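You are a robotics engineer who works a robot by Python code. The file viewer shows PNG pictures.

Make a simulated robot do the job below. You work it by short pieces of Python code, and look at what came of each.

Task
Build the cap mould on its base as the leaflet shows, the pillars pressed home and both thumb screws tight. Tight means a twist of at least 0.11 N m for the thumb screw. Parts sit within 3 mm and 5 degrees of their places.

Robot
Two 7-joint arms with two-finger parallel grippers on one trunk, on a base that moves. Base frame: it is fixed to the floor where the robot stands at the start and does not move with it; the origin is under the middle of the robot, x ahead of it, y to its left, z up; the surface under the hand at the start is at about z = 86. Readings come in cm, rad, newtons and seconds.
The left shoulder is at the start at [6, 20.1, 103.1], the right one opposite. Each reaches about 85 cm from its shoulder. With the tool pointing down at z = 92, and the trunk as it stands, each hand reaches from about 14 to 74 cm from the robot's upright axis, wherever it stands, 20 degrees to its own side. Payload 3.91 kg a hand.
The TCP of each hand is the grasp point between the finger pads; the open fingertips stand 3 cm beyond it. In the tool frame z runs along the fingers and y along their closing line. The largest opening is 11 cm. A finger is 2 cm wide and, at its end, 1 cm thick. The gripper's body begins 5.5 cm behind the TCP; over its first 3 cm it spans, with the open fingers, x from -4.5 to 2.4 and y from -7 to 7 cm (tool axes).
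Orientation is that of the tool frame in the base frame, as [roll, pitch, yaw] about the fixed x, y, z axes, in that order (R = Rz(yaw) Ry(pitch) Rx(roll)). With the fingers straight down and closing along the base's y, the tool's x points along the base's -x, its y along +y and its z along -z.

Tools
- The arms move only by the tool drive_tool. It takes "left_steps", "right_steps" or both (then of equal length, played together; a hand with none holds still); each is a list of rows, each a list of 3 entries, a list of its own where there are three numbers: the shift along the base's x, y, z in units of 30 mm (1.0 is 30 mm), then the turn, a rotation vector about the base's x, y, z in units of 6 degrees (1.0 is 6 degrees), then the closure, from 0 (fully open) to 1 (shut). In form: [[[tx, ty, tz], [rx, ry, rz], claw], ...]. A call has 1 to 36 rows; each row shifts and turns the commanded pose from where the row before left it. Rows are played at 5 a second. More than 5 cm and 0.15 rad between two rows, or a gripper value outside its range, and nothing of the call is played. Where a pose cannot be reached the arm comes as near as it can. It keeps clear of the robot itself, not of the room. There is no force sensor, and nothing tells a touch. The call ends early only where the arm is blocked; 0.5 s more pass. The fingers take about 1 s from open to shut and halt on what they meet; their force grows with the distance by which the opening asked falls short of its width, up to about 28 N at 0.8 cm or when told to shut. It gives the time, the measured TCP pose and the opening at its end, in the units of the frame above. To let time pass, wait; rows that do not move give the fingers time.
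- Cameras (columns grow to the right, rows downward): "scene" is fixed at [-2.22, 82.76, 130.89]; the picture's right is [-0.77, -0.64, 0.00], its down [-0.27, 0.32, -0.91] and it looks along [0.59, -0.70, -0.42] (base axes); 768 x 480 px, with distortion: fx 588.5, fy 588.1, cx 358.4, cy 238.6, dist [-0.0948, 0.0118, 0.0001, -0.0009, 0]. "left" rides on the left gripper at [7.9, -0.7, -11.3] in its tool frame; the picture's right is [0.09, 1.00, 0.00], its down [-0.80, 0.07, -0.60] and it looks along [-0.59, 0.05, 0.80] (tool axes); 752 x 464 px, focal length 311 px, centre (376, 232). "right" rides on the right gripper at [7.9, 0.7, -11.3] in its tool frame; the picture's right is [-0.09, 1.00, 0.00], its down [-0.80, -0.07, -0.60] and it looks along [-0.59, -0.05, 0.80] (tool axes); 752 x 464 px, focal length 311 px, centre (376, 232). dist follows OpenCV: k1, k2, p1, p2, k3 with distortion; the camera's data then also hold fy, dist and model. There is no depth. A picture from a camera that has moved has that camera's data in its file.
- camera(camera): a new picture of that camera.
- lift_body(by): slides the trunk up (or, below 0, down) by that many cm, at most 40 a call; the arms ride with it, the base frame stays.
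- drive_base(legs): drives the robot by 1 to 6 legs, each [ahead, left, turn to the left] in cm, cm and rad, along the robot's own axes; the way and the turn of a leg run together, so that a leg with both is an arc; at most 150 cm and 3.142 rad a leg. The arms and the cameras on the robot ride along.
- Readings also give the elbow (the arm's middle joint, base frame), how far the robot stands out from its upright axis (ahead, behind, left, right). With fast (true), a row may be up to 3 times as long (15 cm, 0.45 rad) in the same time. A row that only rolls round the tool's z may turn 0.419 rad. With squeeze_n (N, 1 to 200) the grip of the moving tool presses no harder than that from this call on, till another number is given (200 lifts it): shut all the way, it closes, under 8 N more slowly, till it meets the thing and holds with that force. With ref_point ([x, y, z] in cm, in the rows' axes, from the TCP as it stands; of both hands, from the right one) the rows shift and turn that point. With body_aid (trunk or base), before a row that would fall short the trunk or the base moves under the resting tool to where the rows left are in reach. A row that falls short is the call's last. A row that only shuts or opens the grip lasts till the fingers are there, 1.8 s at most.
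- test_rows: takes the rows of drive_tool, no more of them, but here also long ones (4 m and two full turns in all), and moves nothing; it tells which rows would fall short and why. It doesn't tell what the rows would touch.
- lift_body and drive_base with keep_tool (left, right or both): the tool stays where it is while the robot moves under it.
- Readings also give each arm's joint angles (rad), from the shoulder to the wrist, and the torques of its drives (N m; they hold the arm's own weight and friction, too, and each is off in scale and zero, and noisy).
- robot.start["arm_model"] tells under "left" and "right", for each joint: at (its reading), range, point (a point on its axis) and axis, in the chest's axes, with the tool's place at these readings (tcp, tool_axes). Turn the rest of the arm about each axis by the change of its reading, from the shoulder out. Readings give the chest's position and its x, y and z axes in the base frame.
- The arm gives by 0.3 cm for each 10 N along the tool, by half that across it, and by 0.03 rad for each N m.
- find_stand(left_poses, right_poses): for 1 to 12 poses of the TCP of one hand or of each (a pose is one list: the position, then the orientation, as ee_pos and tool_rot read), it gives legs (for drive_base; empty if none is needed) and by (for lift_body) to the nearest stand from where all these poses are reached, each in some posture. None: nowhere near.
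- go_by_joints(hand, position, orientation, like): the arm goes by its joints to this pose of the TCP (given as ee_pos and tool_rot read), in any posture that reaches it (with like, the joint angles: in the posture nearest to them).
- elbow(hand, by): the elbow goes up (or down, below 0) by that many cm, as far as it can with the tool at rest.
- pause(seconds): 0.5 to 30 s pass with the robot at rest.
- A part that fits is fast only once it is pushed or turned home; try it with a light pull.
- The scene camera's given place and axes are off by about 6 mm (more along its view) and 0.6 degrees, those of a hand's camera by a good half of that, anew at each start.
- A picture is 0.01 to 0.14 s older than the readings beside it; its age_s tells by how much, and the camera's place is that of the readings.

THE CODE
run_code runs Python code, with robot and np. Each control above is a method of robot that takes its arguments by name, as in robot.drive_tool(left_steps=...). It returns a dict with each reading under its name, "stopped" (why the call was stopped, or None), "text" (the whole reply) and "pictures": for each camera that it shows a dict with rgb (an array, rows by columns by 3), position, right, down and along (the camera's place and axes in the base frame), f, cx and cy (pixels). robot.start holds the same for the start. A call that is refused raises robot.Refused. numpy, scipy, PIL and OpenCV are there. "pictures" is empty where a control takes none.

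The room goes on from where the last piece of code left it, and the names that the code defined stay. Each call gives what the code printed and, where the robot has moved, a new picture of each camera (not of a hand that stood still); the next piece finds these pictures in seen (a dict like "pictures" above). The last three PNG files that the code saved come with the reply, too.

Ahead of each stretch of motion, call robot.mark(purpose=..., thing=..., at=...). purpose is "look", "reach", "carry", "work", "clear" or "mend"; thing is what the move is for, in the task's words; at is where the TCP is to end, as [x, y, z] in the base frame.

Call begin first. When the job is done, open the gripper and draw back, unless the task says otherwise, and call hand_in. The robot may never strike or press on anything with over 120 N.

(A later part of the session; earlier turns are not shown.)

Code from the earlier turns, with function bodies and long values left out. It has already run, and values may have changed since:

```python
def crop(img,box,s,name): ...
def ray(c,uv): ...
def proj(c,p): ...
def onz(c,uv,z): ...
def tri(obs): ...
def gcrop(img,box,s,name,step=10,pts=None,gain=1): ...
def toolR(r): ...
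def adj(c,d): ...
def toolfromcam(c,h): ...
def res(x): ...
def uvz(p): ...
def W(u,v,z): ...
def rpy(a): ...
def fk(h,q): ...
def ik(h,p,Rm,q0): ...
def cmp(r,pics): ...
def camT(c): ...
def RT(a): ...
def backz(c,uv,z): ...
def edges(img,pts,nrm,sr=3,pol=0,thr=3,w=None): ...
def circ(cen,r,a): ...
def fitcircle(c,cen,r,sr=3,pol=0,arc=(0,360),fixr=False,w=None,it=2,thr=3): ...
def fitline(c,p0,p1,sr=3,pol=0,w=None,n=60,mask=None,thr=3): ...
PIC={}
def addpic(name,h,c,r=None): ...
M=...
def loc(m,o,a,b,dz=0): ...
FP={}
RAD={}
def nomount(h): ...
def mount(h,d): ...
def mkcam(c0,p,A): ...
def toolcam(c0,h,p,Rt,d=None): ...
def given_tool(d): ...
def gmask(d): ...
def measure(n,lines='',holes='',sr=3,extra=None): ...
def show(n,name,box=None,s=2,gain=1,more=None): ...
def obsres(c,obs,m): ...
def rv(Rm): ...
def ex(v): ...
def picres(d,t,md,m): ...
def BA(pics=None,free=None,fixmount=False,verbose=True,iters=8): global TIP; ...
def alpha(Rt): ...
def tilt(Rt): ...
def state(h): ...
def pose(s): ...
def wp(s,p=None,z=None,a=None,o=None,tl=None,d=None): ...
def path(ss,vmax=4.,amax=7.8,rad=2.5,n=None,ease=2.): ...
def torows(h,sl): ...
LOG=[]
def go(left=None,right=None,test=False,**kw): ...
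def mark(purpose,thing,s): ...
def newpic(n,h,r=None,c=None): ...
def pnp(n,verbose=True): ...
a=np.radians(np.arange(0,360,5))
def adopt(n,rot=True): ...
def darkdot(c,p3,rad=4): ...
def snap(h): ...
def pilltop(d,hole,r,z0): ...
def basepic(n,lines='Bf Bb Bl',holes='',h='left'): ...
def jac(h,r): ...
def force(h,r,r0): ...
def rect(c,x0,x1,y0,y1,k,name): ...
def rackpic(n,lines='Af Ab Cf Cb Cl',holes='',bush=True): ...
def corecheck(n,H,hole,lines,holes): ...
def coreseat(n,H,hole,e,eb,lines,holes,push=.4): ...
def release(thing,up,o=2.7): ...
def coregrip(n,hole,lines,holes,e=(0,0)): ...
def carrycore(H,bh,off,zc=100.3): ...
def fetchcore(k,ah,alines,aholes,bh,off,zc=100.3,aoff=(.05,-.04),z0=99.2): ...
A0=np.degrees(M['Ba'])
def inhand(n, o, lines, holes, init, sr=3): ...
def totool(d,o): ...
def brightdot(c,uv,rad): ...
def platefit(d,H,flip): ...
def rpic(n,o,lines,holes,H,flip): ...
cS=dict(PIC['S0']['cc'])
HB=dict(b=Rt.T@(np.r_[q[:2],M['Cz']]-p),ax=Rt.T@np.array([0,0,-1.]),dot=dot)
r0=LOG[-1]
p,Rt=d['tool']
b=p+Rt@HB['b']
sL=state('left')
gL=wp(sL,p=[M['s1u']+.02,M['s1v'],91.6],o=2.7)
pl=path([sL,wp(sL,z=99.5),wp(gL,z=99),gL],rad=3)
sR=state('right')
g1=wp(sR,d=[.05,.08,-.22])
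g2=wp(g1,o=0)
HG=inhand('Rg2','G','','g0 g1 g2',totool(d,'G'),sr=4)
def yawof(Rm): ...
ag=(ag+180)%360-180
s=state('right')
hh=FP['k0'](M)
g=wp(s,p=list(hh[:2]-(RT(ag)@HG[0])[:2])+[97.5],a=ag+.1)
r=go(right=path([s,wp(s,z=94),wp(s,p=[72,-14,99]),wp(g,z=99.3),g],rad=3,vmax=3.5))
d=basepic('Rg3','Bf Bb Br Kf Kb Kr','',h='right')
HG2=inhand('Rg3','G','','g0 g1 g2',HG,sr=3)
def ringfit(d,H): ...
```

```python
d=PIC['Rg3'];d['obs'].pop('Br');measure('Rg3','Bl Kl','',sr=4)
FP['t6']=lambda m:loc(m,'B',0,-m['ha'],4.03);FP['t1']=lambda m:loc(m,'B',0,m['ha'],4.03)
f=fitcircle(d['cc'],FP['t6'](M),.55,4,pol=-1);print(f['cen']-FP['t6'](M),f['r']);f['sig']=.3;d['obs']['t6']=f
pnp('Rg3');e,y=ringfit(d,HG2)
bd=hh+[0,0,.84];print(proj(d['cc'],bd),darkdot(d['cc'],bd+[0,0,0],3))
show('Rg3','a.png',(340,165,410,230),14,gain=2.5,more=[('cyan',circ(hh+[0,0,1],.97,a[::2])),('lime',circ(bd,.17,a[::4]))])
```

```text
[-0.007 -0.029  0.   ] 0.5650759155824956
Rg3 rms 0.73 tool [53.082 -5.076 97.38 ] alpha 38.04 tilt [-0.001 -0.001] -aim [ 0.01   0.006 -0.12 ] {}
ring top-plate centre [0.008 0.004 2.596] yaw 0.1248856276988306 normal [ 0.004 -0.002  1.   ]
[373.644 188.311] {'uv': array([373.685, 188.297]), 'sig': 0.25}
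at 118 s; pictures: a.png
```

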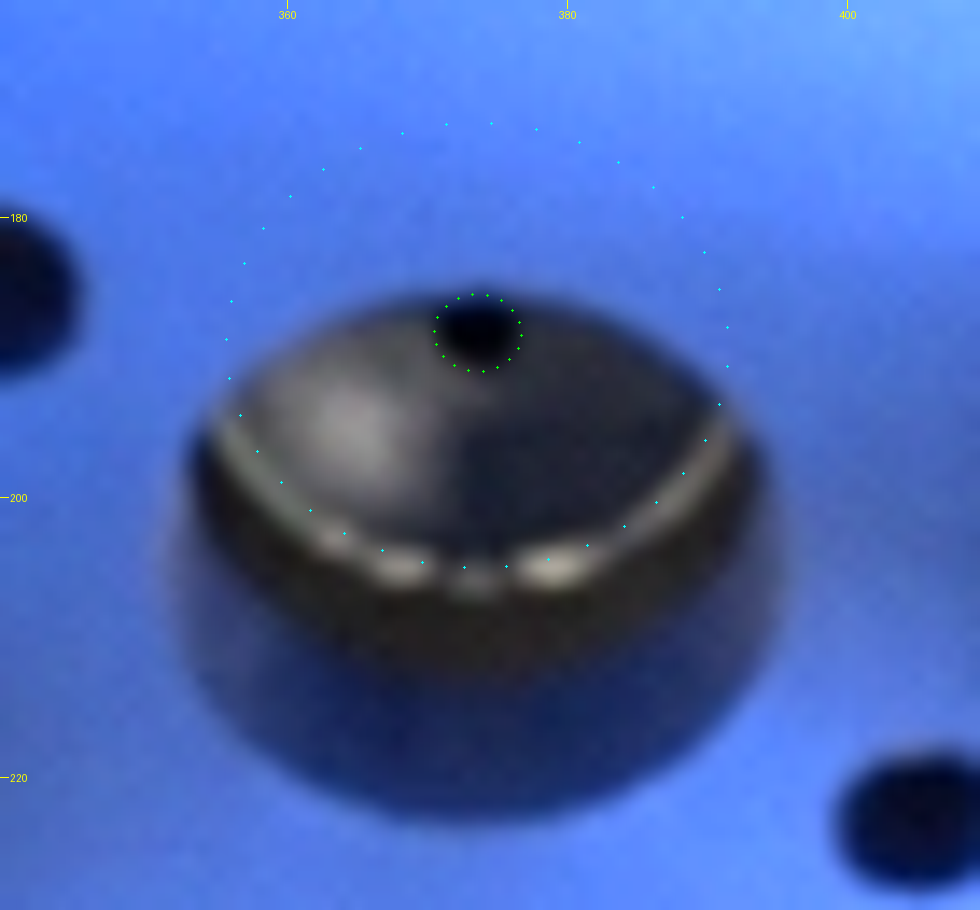

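```python
s=state('right');g=wp(s,d=[0,0,-1.92,-.08]);r0=LOG[-1]
mark('carry','locating ring',g)
r=go(right=path([s,g],n=7,ease=1));print('force',force('right',r,r0)[:3])
d=basepic('Rg4','Bf Bb Kb Kr Bl Kl','',h='right');f=fitcircle(d['cc'],FP['t6'](M),.55,4,pol=-1);f['sig']=.3;d['obs']['t6']=f;pnp('Rg4')
HG3=inhand('Rg4','G','','g1 g2',HG2,sr=3);e,y=ringfit(d,HG3)
show('Rg4','a.png',(300,130,450,260),8,gain=2,more=[('cyan',circ(hh+[0,0,1],.97,a[::2]))]+[('lime',circ(FP[k](M)+[0,0,1],.33,a[::4])) for k in('k3','k4')])
```

```text
right aim [53.072 -5.082 95.58  37.964] ee-aim [ 0.044 -0.09   0.29 ] rot [0.003 0.    0.006] open 5.67 q [-0.682, 0.508, -0.122, 1.899, -0.288, 0.948, 0.101] tq [-2.28, -7.78, 0.86, -3.77, -0.28, -0.16, -0.02]
t 119.3 stopped None chest z 103.08
force [  1.043  -0.284 -10.122]
Rg4 rms 0.84 tool [53.036 -5.155 95.771] alpha 38.13 tilt [ 0.004 -0.001] -aim [-0.036 -0.073  0.191] {}
Rg4 rms 0.81 tool [53.037 -5.153 95.771] alpha 38.13 tilt [ 0.004 -0.001] -aim [-0.035 -0.071  0.191] {}
inhand [-0.019 -0.013  2.214] moved [-0.001 -0.002  0.002] [ 0.  0. -0.] rms 0.01 ['g1', 'g2']
ring top-plate centre [-0.035 -0.064  0.985] yaw 0.22637552289505436 normal [ 0.004 -0.006  1.   ]
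at 119 s; pictures: scene, right, a.png
```

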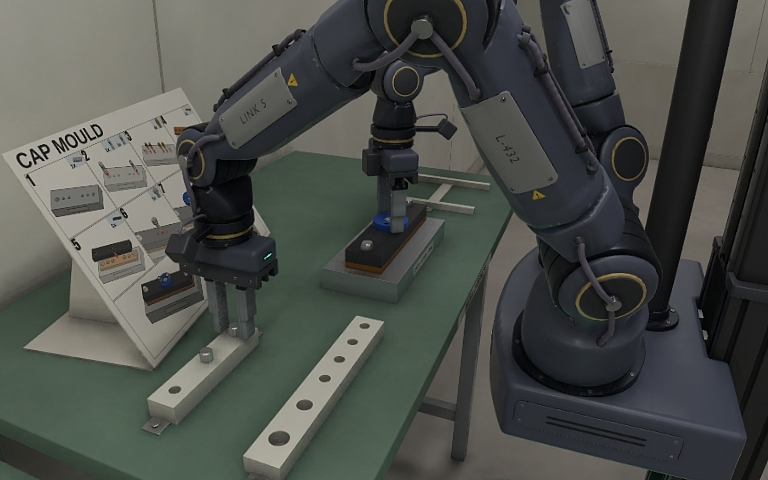

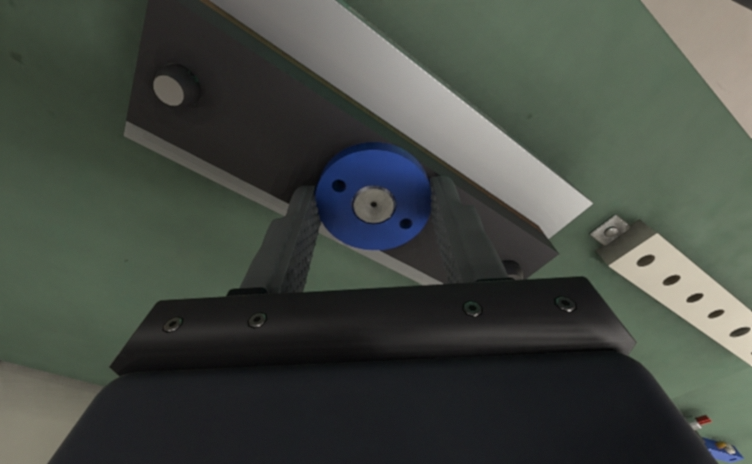

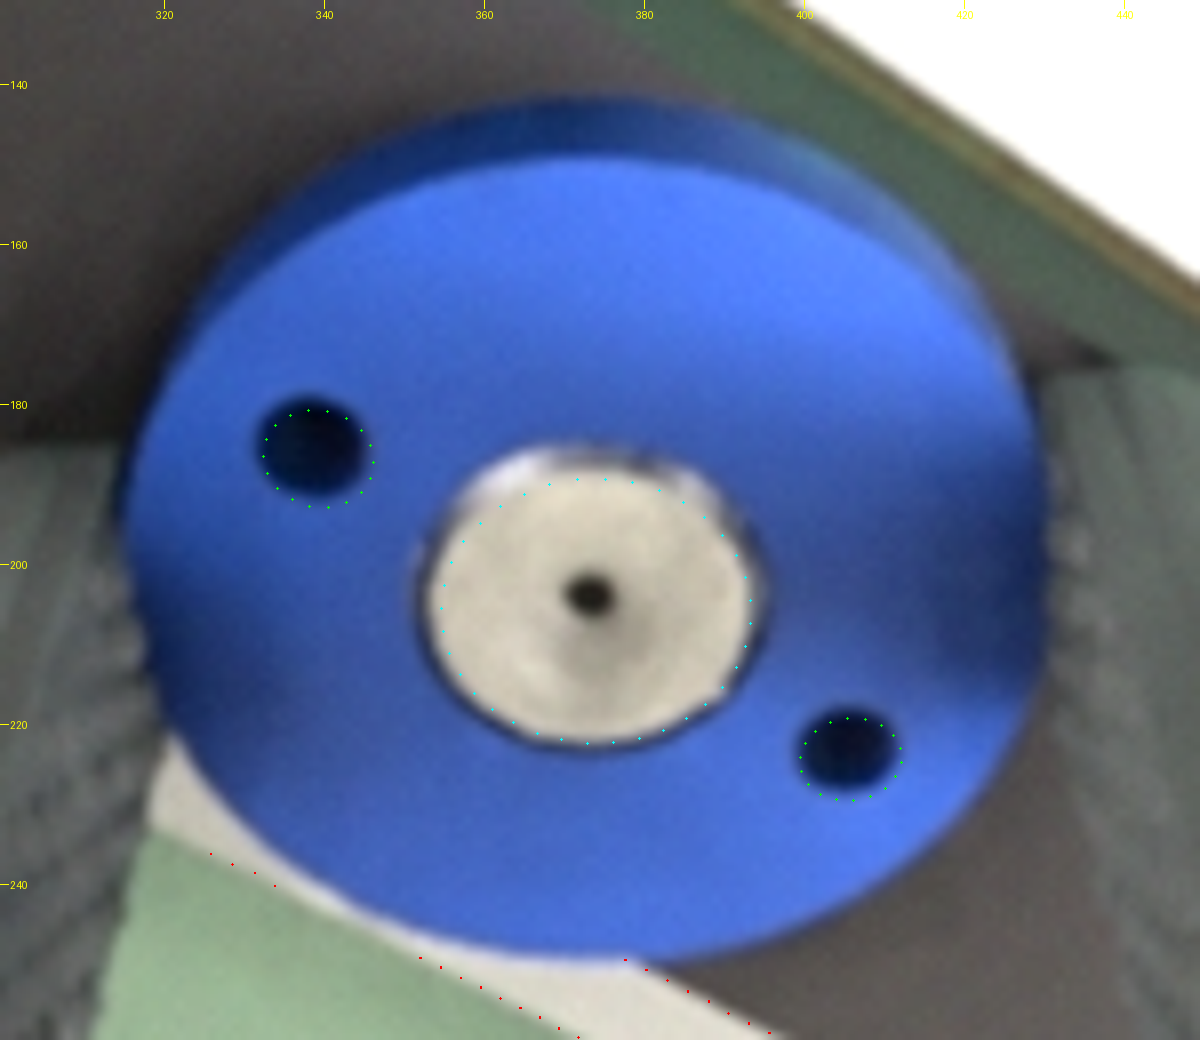

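```python
s=state('right');mark('clear','locating ring',wp(s,z=100));a1=wp(s,d=[.02,.04,.2,-.1]);go(right=[a1,wp(a1,o=7.2)])
sR=state('right');gR=wp(sR,p=[56,-28.5,103],a=20);pr=path([sR,wp(sR,z=100.5),gR],rad=3)
sL=state('left');g1=wp(sL,d=[-.06,0,-.03]);g2=wp(g1,o=0)
mark('reach','thumb screw',g2)
r=go([sL]*(len(pr)-5)+[g1]+[g2]*4,pr)
d=rackpic('Ls2','Af Ab Cf Cb Cr','a3 a4',bush=False)
c0=np.array([62.225,M['s1v'],M['Cz']])
f=fitcircle(d['cc'],c0,.75,3,arc=(10,170),pol=1);print('base',f['cen'],f['r'],f['rms'])
f2=fitcircle(d['cc'],c0+[0,0,1.3],.72,3,arc=(200,340),pol=1);print('top',f2['cen'],f2['r'],f2['rms'])
f3=fitcircle(d['cc'],[62.24,M['s2v'],M['sz']],.7,3,pol=-1);print('s2',f3['cen'],f3['r'],f3['rms'])
d['obs']['x']=dict(e=np.r_[f['e'],f2['e'],f3['e']]);show('Ls2','a.png',(340,20,420,230),7,gain=1.3);d['obs'].pop('x')
```

```text
right aim [53.092 -5.042 95.78  37.864] ee-aim [-0.011 -0.108 -0.16 ] rot [0.003 0.002 0.007] open 7.17 q [-0.682, 0.51, -0.12, 1.897, -0.286, 0.948, 0.101] tq [-3.66, -10.47, 1.48, -5.21, -0.06, 0.02, 0.05]
t 120.2 stopped None chest z 103.06
left aim [ 62.121  26.817  91.57  -90.229] ee-aim [ 0.018 -0.102  0.05 ] rot [-0.004 -0.001 -0.008] open 1.42 q [0.339, 0.489, 0.274, 1.726, -0.576, 0.988, -1.349] tq [-4.74, -13.05, 3.19, -4.06, 0.04, 0.02, 0.01]
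right aim [ 56.  -28.5 103.   20. ] ee-aim [-0.036 -0.153 -0.15 ] rot [ 0.003 -0.005  0.003] open 7.17 q [-0.332, 0.161, -0.337, 1.82, -0.318, 1.182, -0.229] tq [-2.73, -6.6, 1.8, -5.85, -0.09, 0.06, -0.07]
t 122.5 stopped None chest z 103.06
Ls2 rms 0.49 tool [62.21  26.766 91.585] alpha -90.65 tilt [-0.003 -0.001] -aim [ 0.088 -0.051  0.015] {}
base [62.187 26.677 88.377] 0.864876961993223 0.19223180719881605
top [62.201 26.76  89.677] 0.6708743761582299 0.1965847772176848
s2 [62.24  32.839 89.696] 0.687716295042846 0.23417891399355784
at 122 s; pictures: scene, right, left, a.png
```

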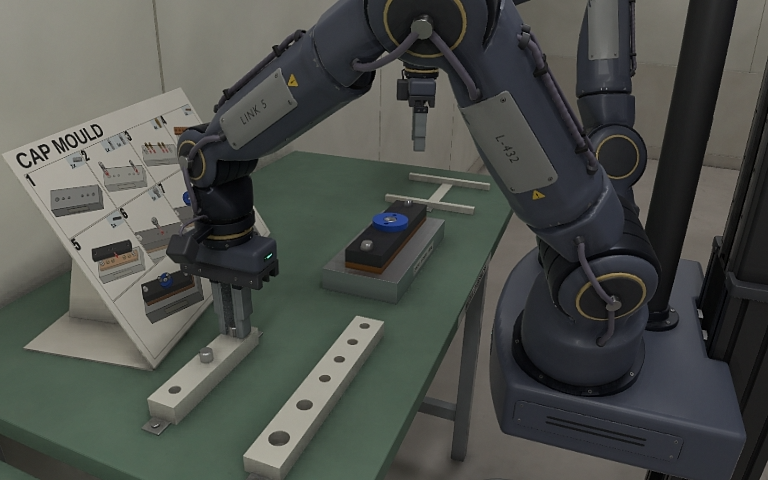

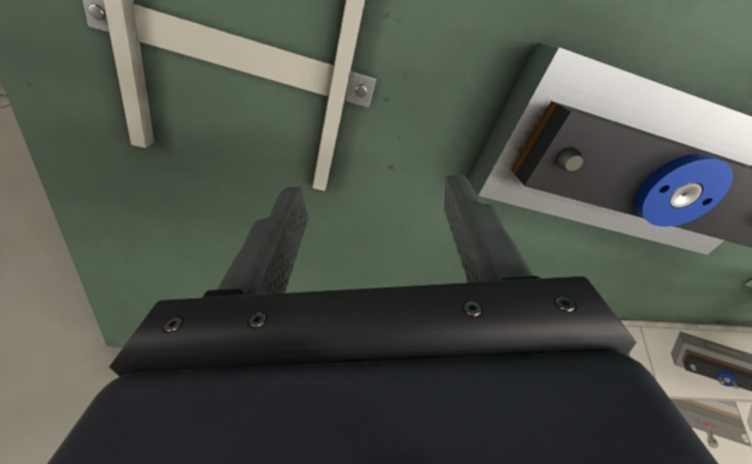

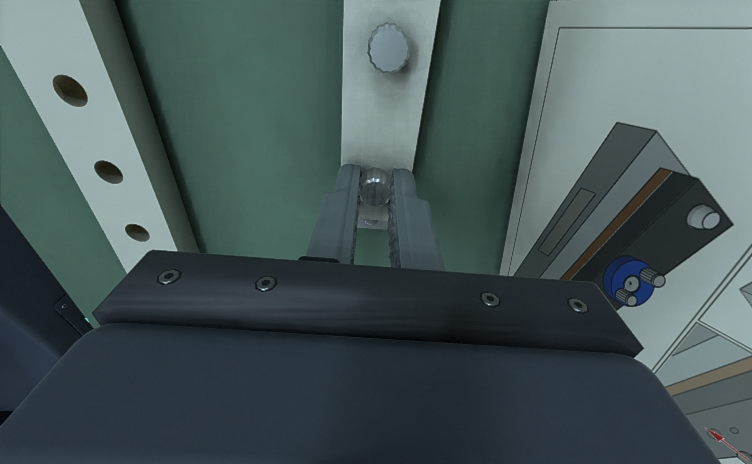

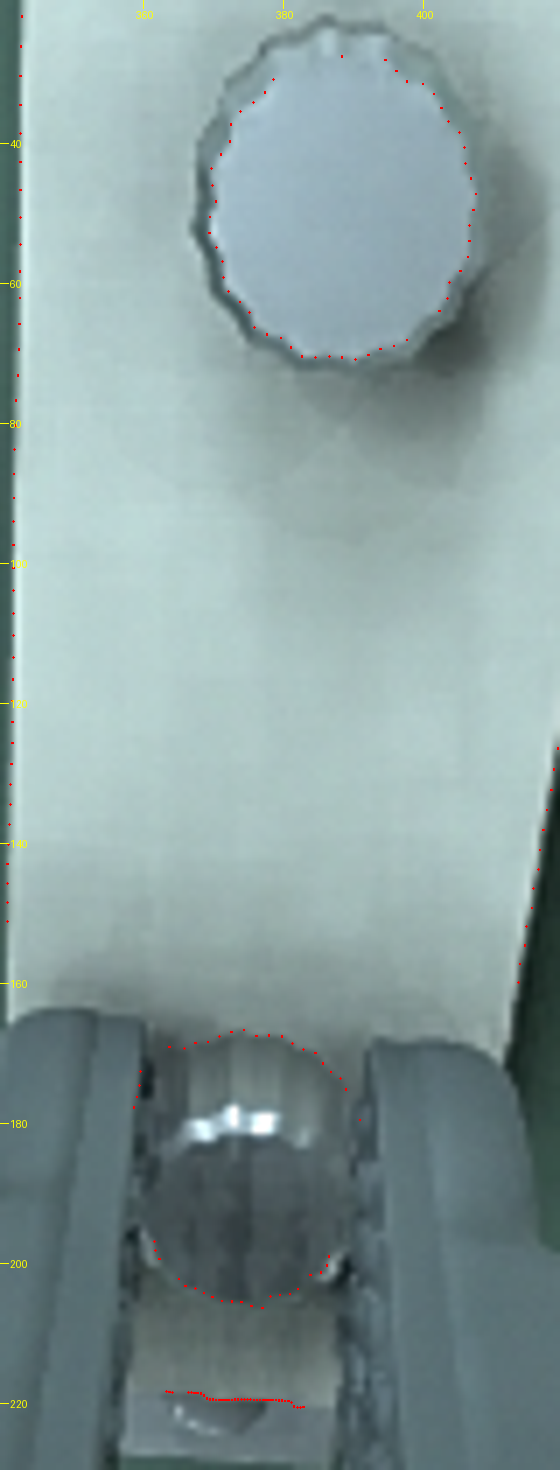

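```python
d=PIC['Ls2'];p,Rt=d['tool'];HS=dict(b=Rt.T@(np.array([62.205,26.80,M['Cz']])-p),ax=Rt.T@np.array([0,0,-1.]));print(HS)
M.update(Gu=M['Ku']-.02,Gv=M['Kv']-.03,Gz=M['Kz']+.99,Ga=M['Ba'])
s=state('left');hh=FP['g1'](M);g=wp(s,p=list(hh[:2]-(RT(90)@HS['b'])[:2])+[hh[2]+HS['b'][2]+3.0],a=90)
pl=path([s,wp(s,z=97),wp(s,z=101.5,d=[-2,-7,0,35]),wp(g,z=101.5),g],rad=3,amax=8.2)
go(pl,test=True)
```

```text
{'b': array([ 0.045, -0.009,  3.208]), 'ax': array([ 0.003, -0.001,  1.   ])}
26 every row is in reach
at 122 s; pictures: scene
```

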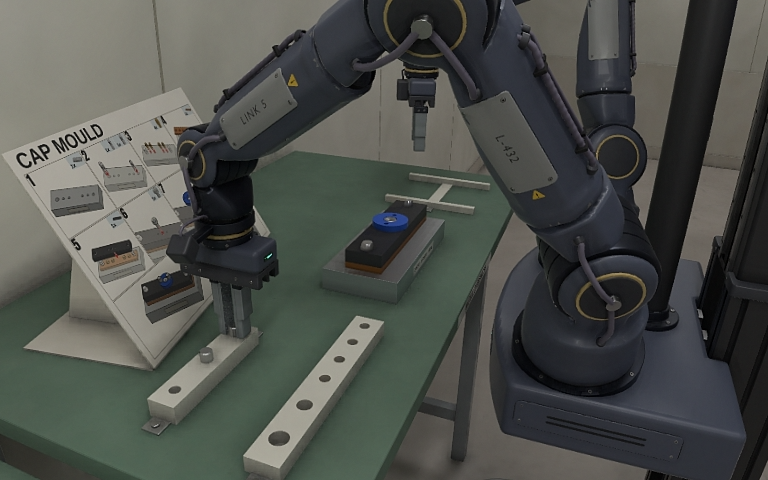

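```python
mark('carry','thumb screw',g);r=go(pl)
d=basepic('Ls3','Bf Bb Kf Kb','')
for it in range(2):
    for k in('g2',):
        f=fitcircle(d['cc'],FP[k](M),.33,3,w=[0,.3,1]);d['obs'][k]=f;print(k,f['cen']-FP[k](M),f['r'],f['rms'])
    bd=FP['k0'](M)+[0,0,.84];print('dot',backz(d['cc'],darkdot(d['cc'],bd,5)['uv'],bd[2])-bd)
    pnp('Ls3')
p,Rt=d['tool'];b=p+Rt@HS['b'];AX=Rt@HS['ax'];print('head-hole',b-hh,AX)
show('Ls3','a.png',(320,70,430,220),8,gain=1.6,more=[('cyan',circ(b,.75,a[::2])),('cyan',circ(b-1.3*AX,.7,a[::2])),('lime',circ(b+2*AX,.3,a[::4])),('red',circ(hh,.33,a[::4]))])
gcrop(snap('right')['rgb'],(630,130,752,240),10,'b.png',gain=1.6)
gcrop(snap('scene')['rgb'],(360,170,420,240),14,'c.png',gain=1.7,pts=proj(cS,np.array([b+AX*l for l in(0,1,2,3)])))
```

```text
left aim [53.073 -3.067 99.77  90.   ] ee-aim [0.171 0.006 0.25 ] rot [ 0.004 -0.003 -0.008] open 1.42 q [-0.689, 0.511, -0.002, 1.766, -0.305, 1.11, 2.417] tq [-3.65, -10.42, 2.18, -4.99, 0.07, -0.05, -0.03]
t 128.1 stopped None chest z 103.08
Ls3 rms 0.76 tool [53.021 -3.018 99.884] alpha 89.57 tilt [ 0.004 -0.002] -aim [-0.052  0.049  0.113] {}
g2 [-0.05  -0.012  0.   ] 0.34545218575736353 0.06747757624402677
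dot [[-0.022 -0.007  0.   ]]
Ls3 rms 1.25 tool [53.048 -3.009 99.888] alpha 89.57 tilt [ 0.004 -0.   ] -aim [-0.025  0.059  0.117] {'g2': [-4.2, -0.2]}
g2 [-0.033 -0.002  0.   ] 0.3455390994722193 0.06757957419093377
dot [[-0.006  0.004  0.   ]]
Ls3 rms 1.25 tool [53.048 -3.009 99.888] alpha 89.57 tilt [ 0.004 -0.   ] -aim [-0.025  0.059  0.117] {'g2': [-4.2, -0.2]}
head-hole [-0.025  0.073  3.117] [ 0.001  0.001 -1.   ]
at 128 s; pictures: scene, left, a.png, b.png, c.png
```

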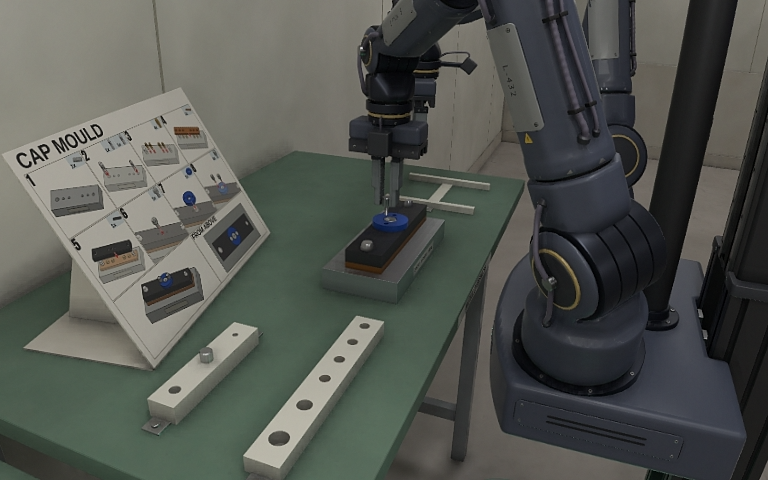

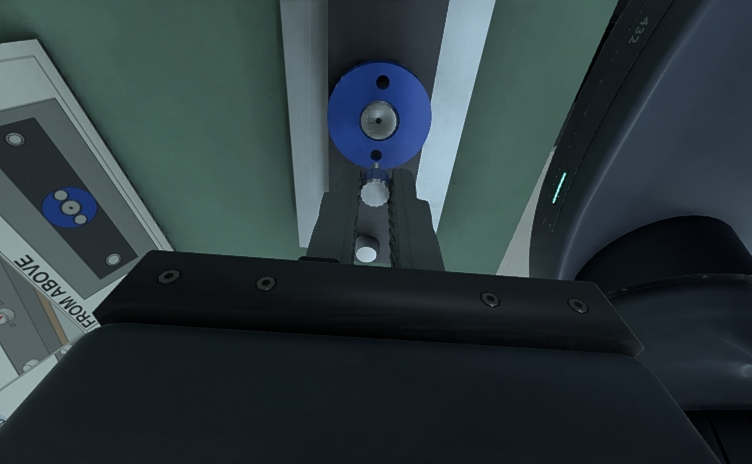

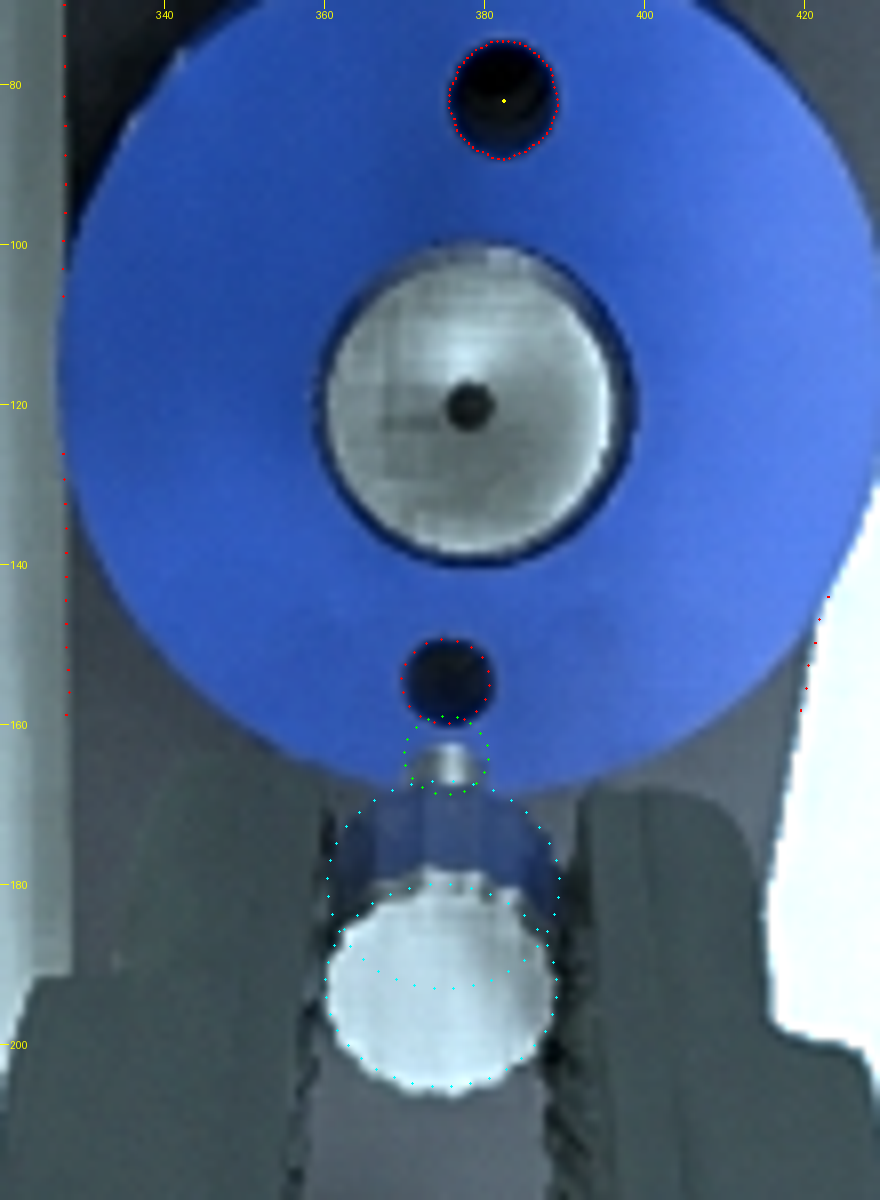

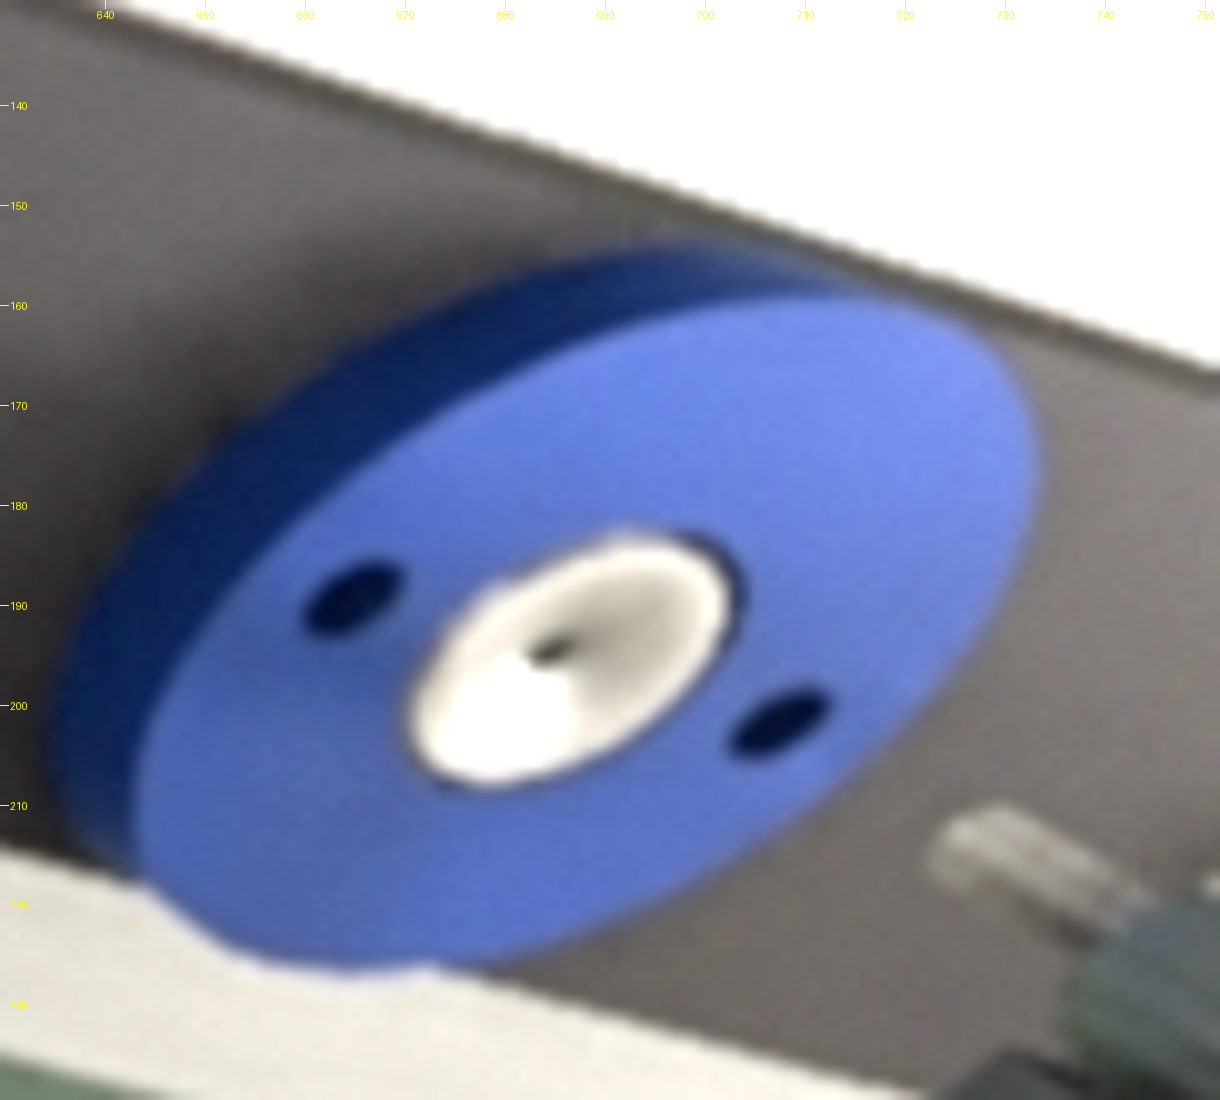

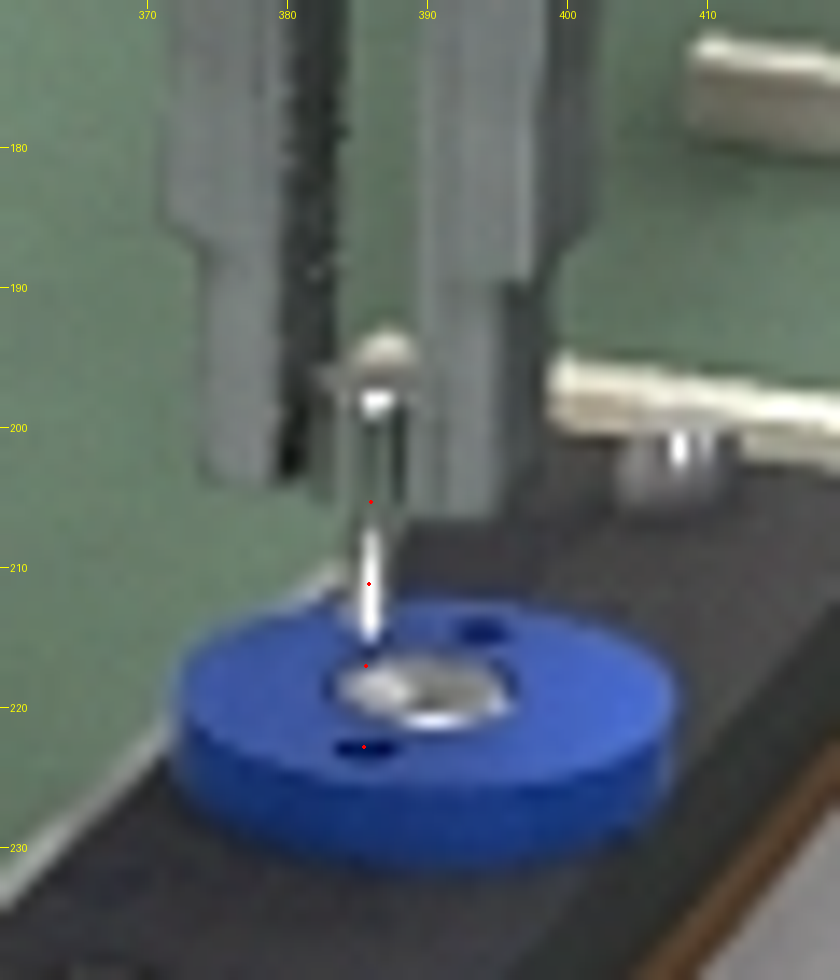

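```python
s=state('left');g=wp(s,d=[.025,-.06,-2.75]);r0=LOG[-1]
mark('work','thumb screw',g)
r=go(path([s,wp(g,z=s[2]-.8),g],n=9,ease=1,rad=.3));print('force',force('left',r,r0)[:3])
def screwpic(n,lines='Bf Bb Kf Kb',H=None,hole='g1',other='g2'):
    d=basepic(n,lines,'');bd=FP['k0'](M)+[0,0,.84];FP['bd']=lambda m:loc(m,'K',0,0,.84)
    uv=proj(d['cc'],bd)
    if not gmask(d)[int(uv[1]),int(uv[0])]:d['obs']['bd']=darkdot(d['cc'],bd,5);pnp(n)
    p,Rt=d['tool'];b=p+Rt@H['b'];print('head-hole',b-FP[hole](M))
    show(n,'a.png',(320,100,430,230),8,gain=1.6,more=[('cyan',circ(b,.75,a[::2])),('cyan',circ(b+[0,0,1.3],.73,a[::2])),('red',circ(FP[hole](M),.35,a[::4]))]);return d
d=screwpic('Ls4',H=HS)
gcrop(snap('right')['rgb'],(630,130,752,240),8,'b.png',gain=1.6)
```

```text
left aim [53.098 -3.127 97.02  90.   ] ee-aim [0.013 0.077 0.26 ] rot [ 0.004 -0.003 -0.008] open 1.42 q [-0.679, 0.553, -0.014, 1.806, -0.318, 1.026, 2.424] tq [-3.92, -10.12, 2.31, -4.4, 0.04, -0.19, 0.06]
t 130.1 stopped None chest z 103.08
force [ 0.208 -0.6   -1.809]
Ls4 rms 0.70 tool [53.081 -2.997 97.15 ] alpha 89.52 tilt [ 0.004 -0.002] -aim [-0.017  0.13   0.129] {}
Ls4 rms 0.82 tool [53.092 -3.006 97.149] alpha 89.50 tilt [ 0.004 -0.001] -aim [-0.006  0.121  0.129] {}
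head-hole [0.021 0.074 0.378]
at 130 s; pictures: scene, left, a.png, b.png
```

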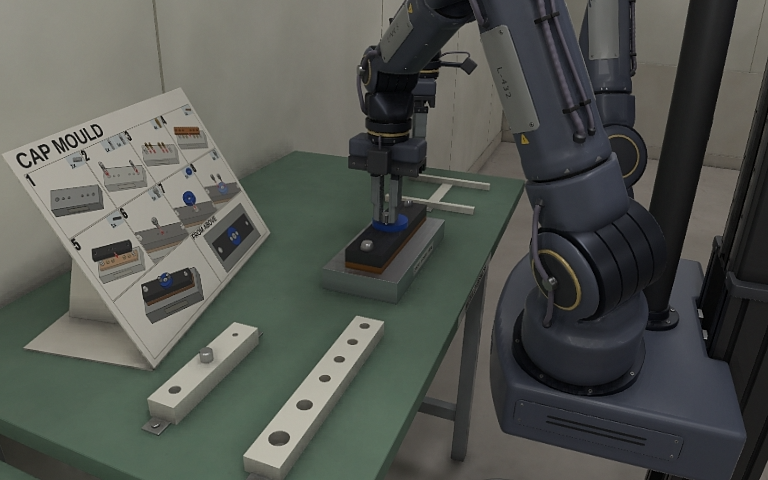

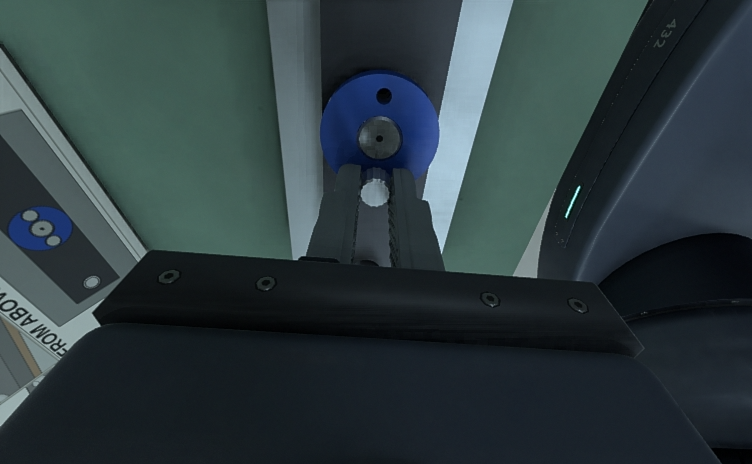

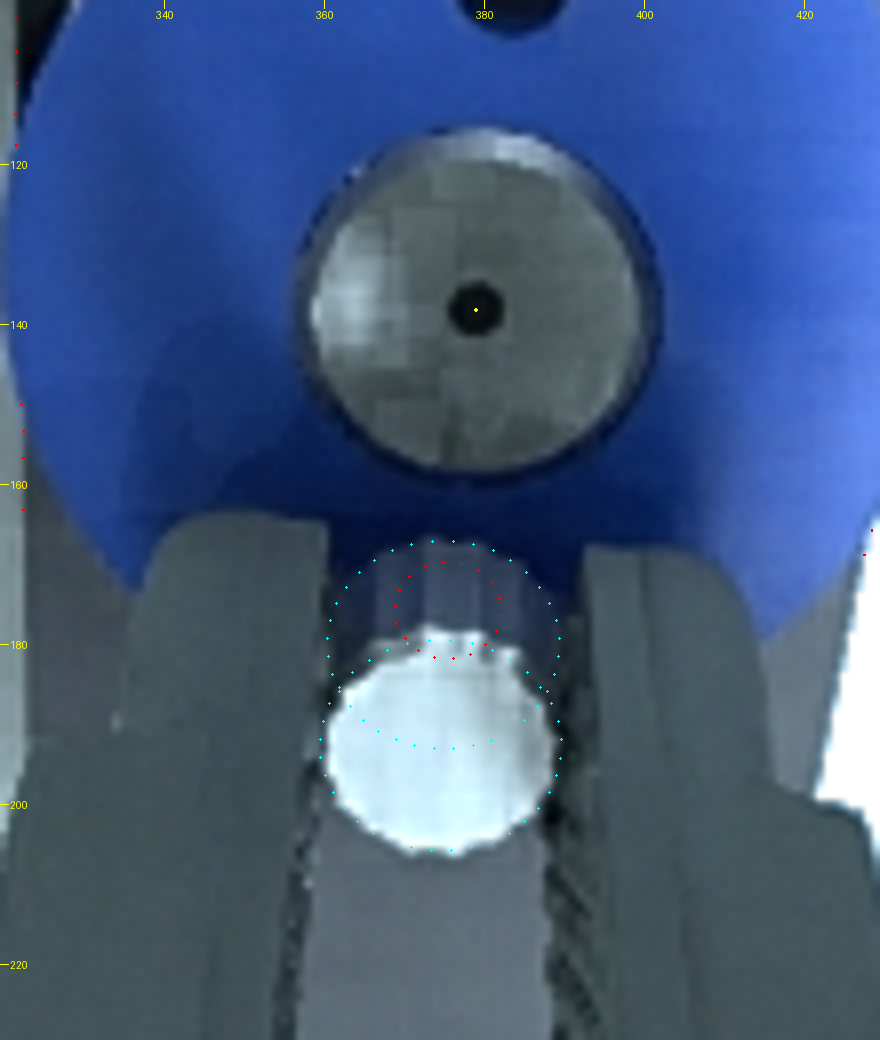

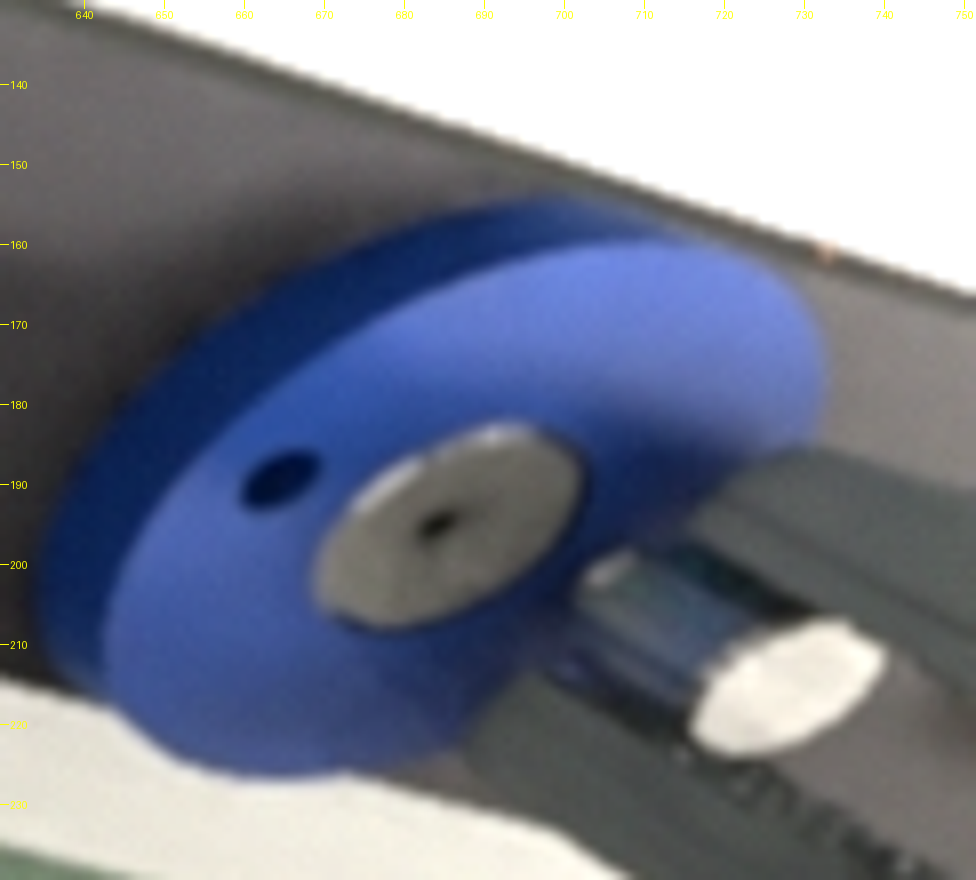

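```python
s=state('left');g=wp(s,d=[0,0,-.35]);r=go(path([s,g],n=2,ease=.5));print('force',force('left',r,r0)[:3])
d=screwpic('Ls5',H=HS)
def turn(s,a1,dz=0,step=20.,ecc=None):
    n=int(np.ceil(abs(a1-s[3])/step));k=np.arange(n+1)+.5;v=np.minimum(1,np.minimum(k,n+1-k)/1.);q=np.cumsum(v)/v.sum()
    out=[]
    for t in q:
        w=wp(s,a=s[3]+(a1-s[3])*t,d=[0,0,dz*t])
        if ecc is not None:w[:2]+=((RT(s[3])-RT(w[3]))@ecc)[:2]
        out.append(w)
    return out
s=state('left')
for kw in (dict(),dict(dz=-.1),dict(dz=-.1,ecc=HS['b'])):
    try:go(turn(s,-200,**kw),test=True)
    except Exception as ex_:print(kw,ex_)
```

```text
left aim [53.098 -3.127 96.67  90.   ] ee-aim [0.004 0.08  0.61 ] rot [ 0.004 -0.003 -0.008] open 1.42 q [-0.681, 0.555, -0.014, 1.806, -0.318, 1.026, 2.424] tq [-3.19, -7.16, 1.81, -2.53, 0.22, -0.39, -0.05]
t 130.7 stopped None chest z 103.1
force [  0.287  -1.767 -10.359]
Ls5 rms 0.69 tool [53.08  -2.993 97.146] alpha 89.52 tilt [ 0.004 -0.002] -aim [-0.019  0.134  0.476] {}
Ls5 rms 0.81 tool [53.09  -3.005 97.145] alpha 89.50 tilt [ 0.004 -0.001] -aim [-0.008  0.122  0.474] {}
head-hole [0.021 0.075 0.374]
16 every row is in reach
16 every row is in reach
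16 every row is in reach
at 131 s; pictures: scene, a.png
```

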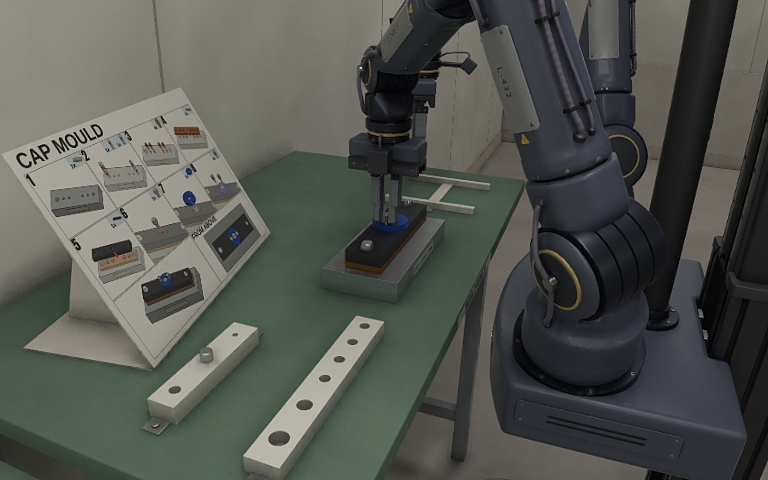

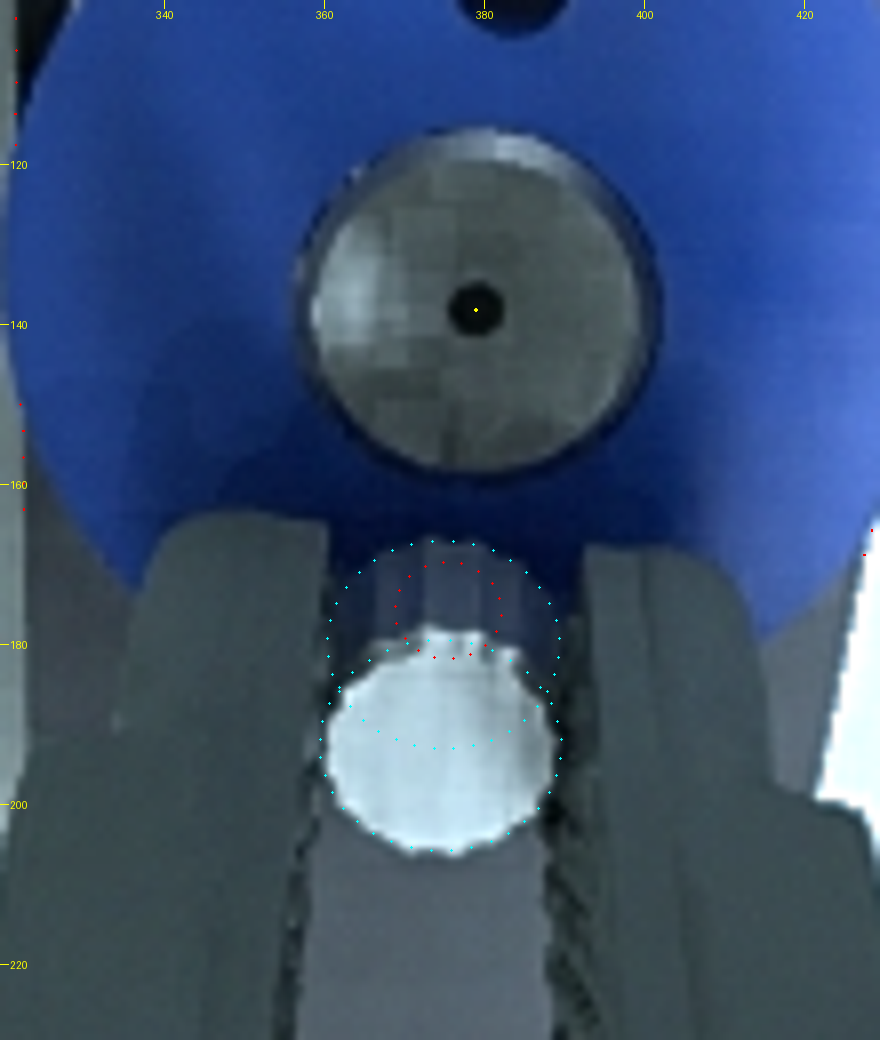

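```python
s=state('left');s1=wp(s,d=[0,.04,.05]);mark('work','thumb screw',s)
try:r=go([s1]+turn(s1,-205,dz=-.05,ecc=HS['b']))
except robot.Refused as ex_:
    print('refused',ex_);r=go([s1]+turn(s1,-205))
print('force',force('left',r,r0)[:3])
d=screwpic('Ls6',H=HS)
gcrop(snap('right')['rgb'],(630,130,752,240),8,'b.png',gain=1.6)
```

```text
left aim [  53.063   -3.122   96.67  -205.   ] ee-aim [-0.02  0.02  0.39] rot [0.    0.004 0.001] open 1.42 q [0.072, 0.86, 1.08, 1.808, -0.953, 1.393, -2.197] tq [-3.51, -10.14, 4.02, -2.43, -0.31, -0.03, 0.05]
t 134.5 stopped None chest z 103.1
force [-9.66  -1.656  2.051]
Ls6 rms 0.70 tool [53.053 -3.073 97.099] alpha 155.00 tilt [0.002 0.003] -aim [-0.01   0.049  0.428] {}
head-hole [0.006 0.036 0.328]
at 134 s; pictures: scene, left, a.png, b.png
```

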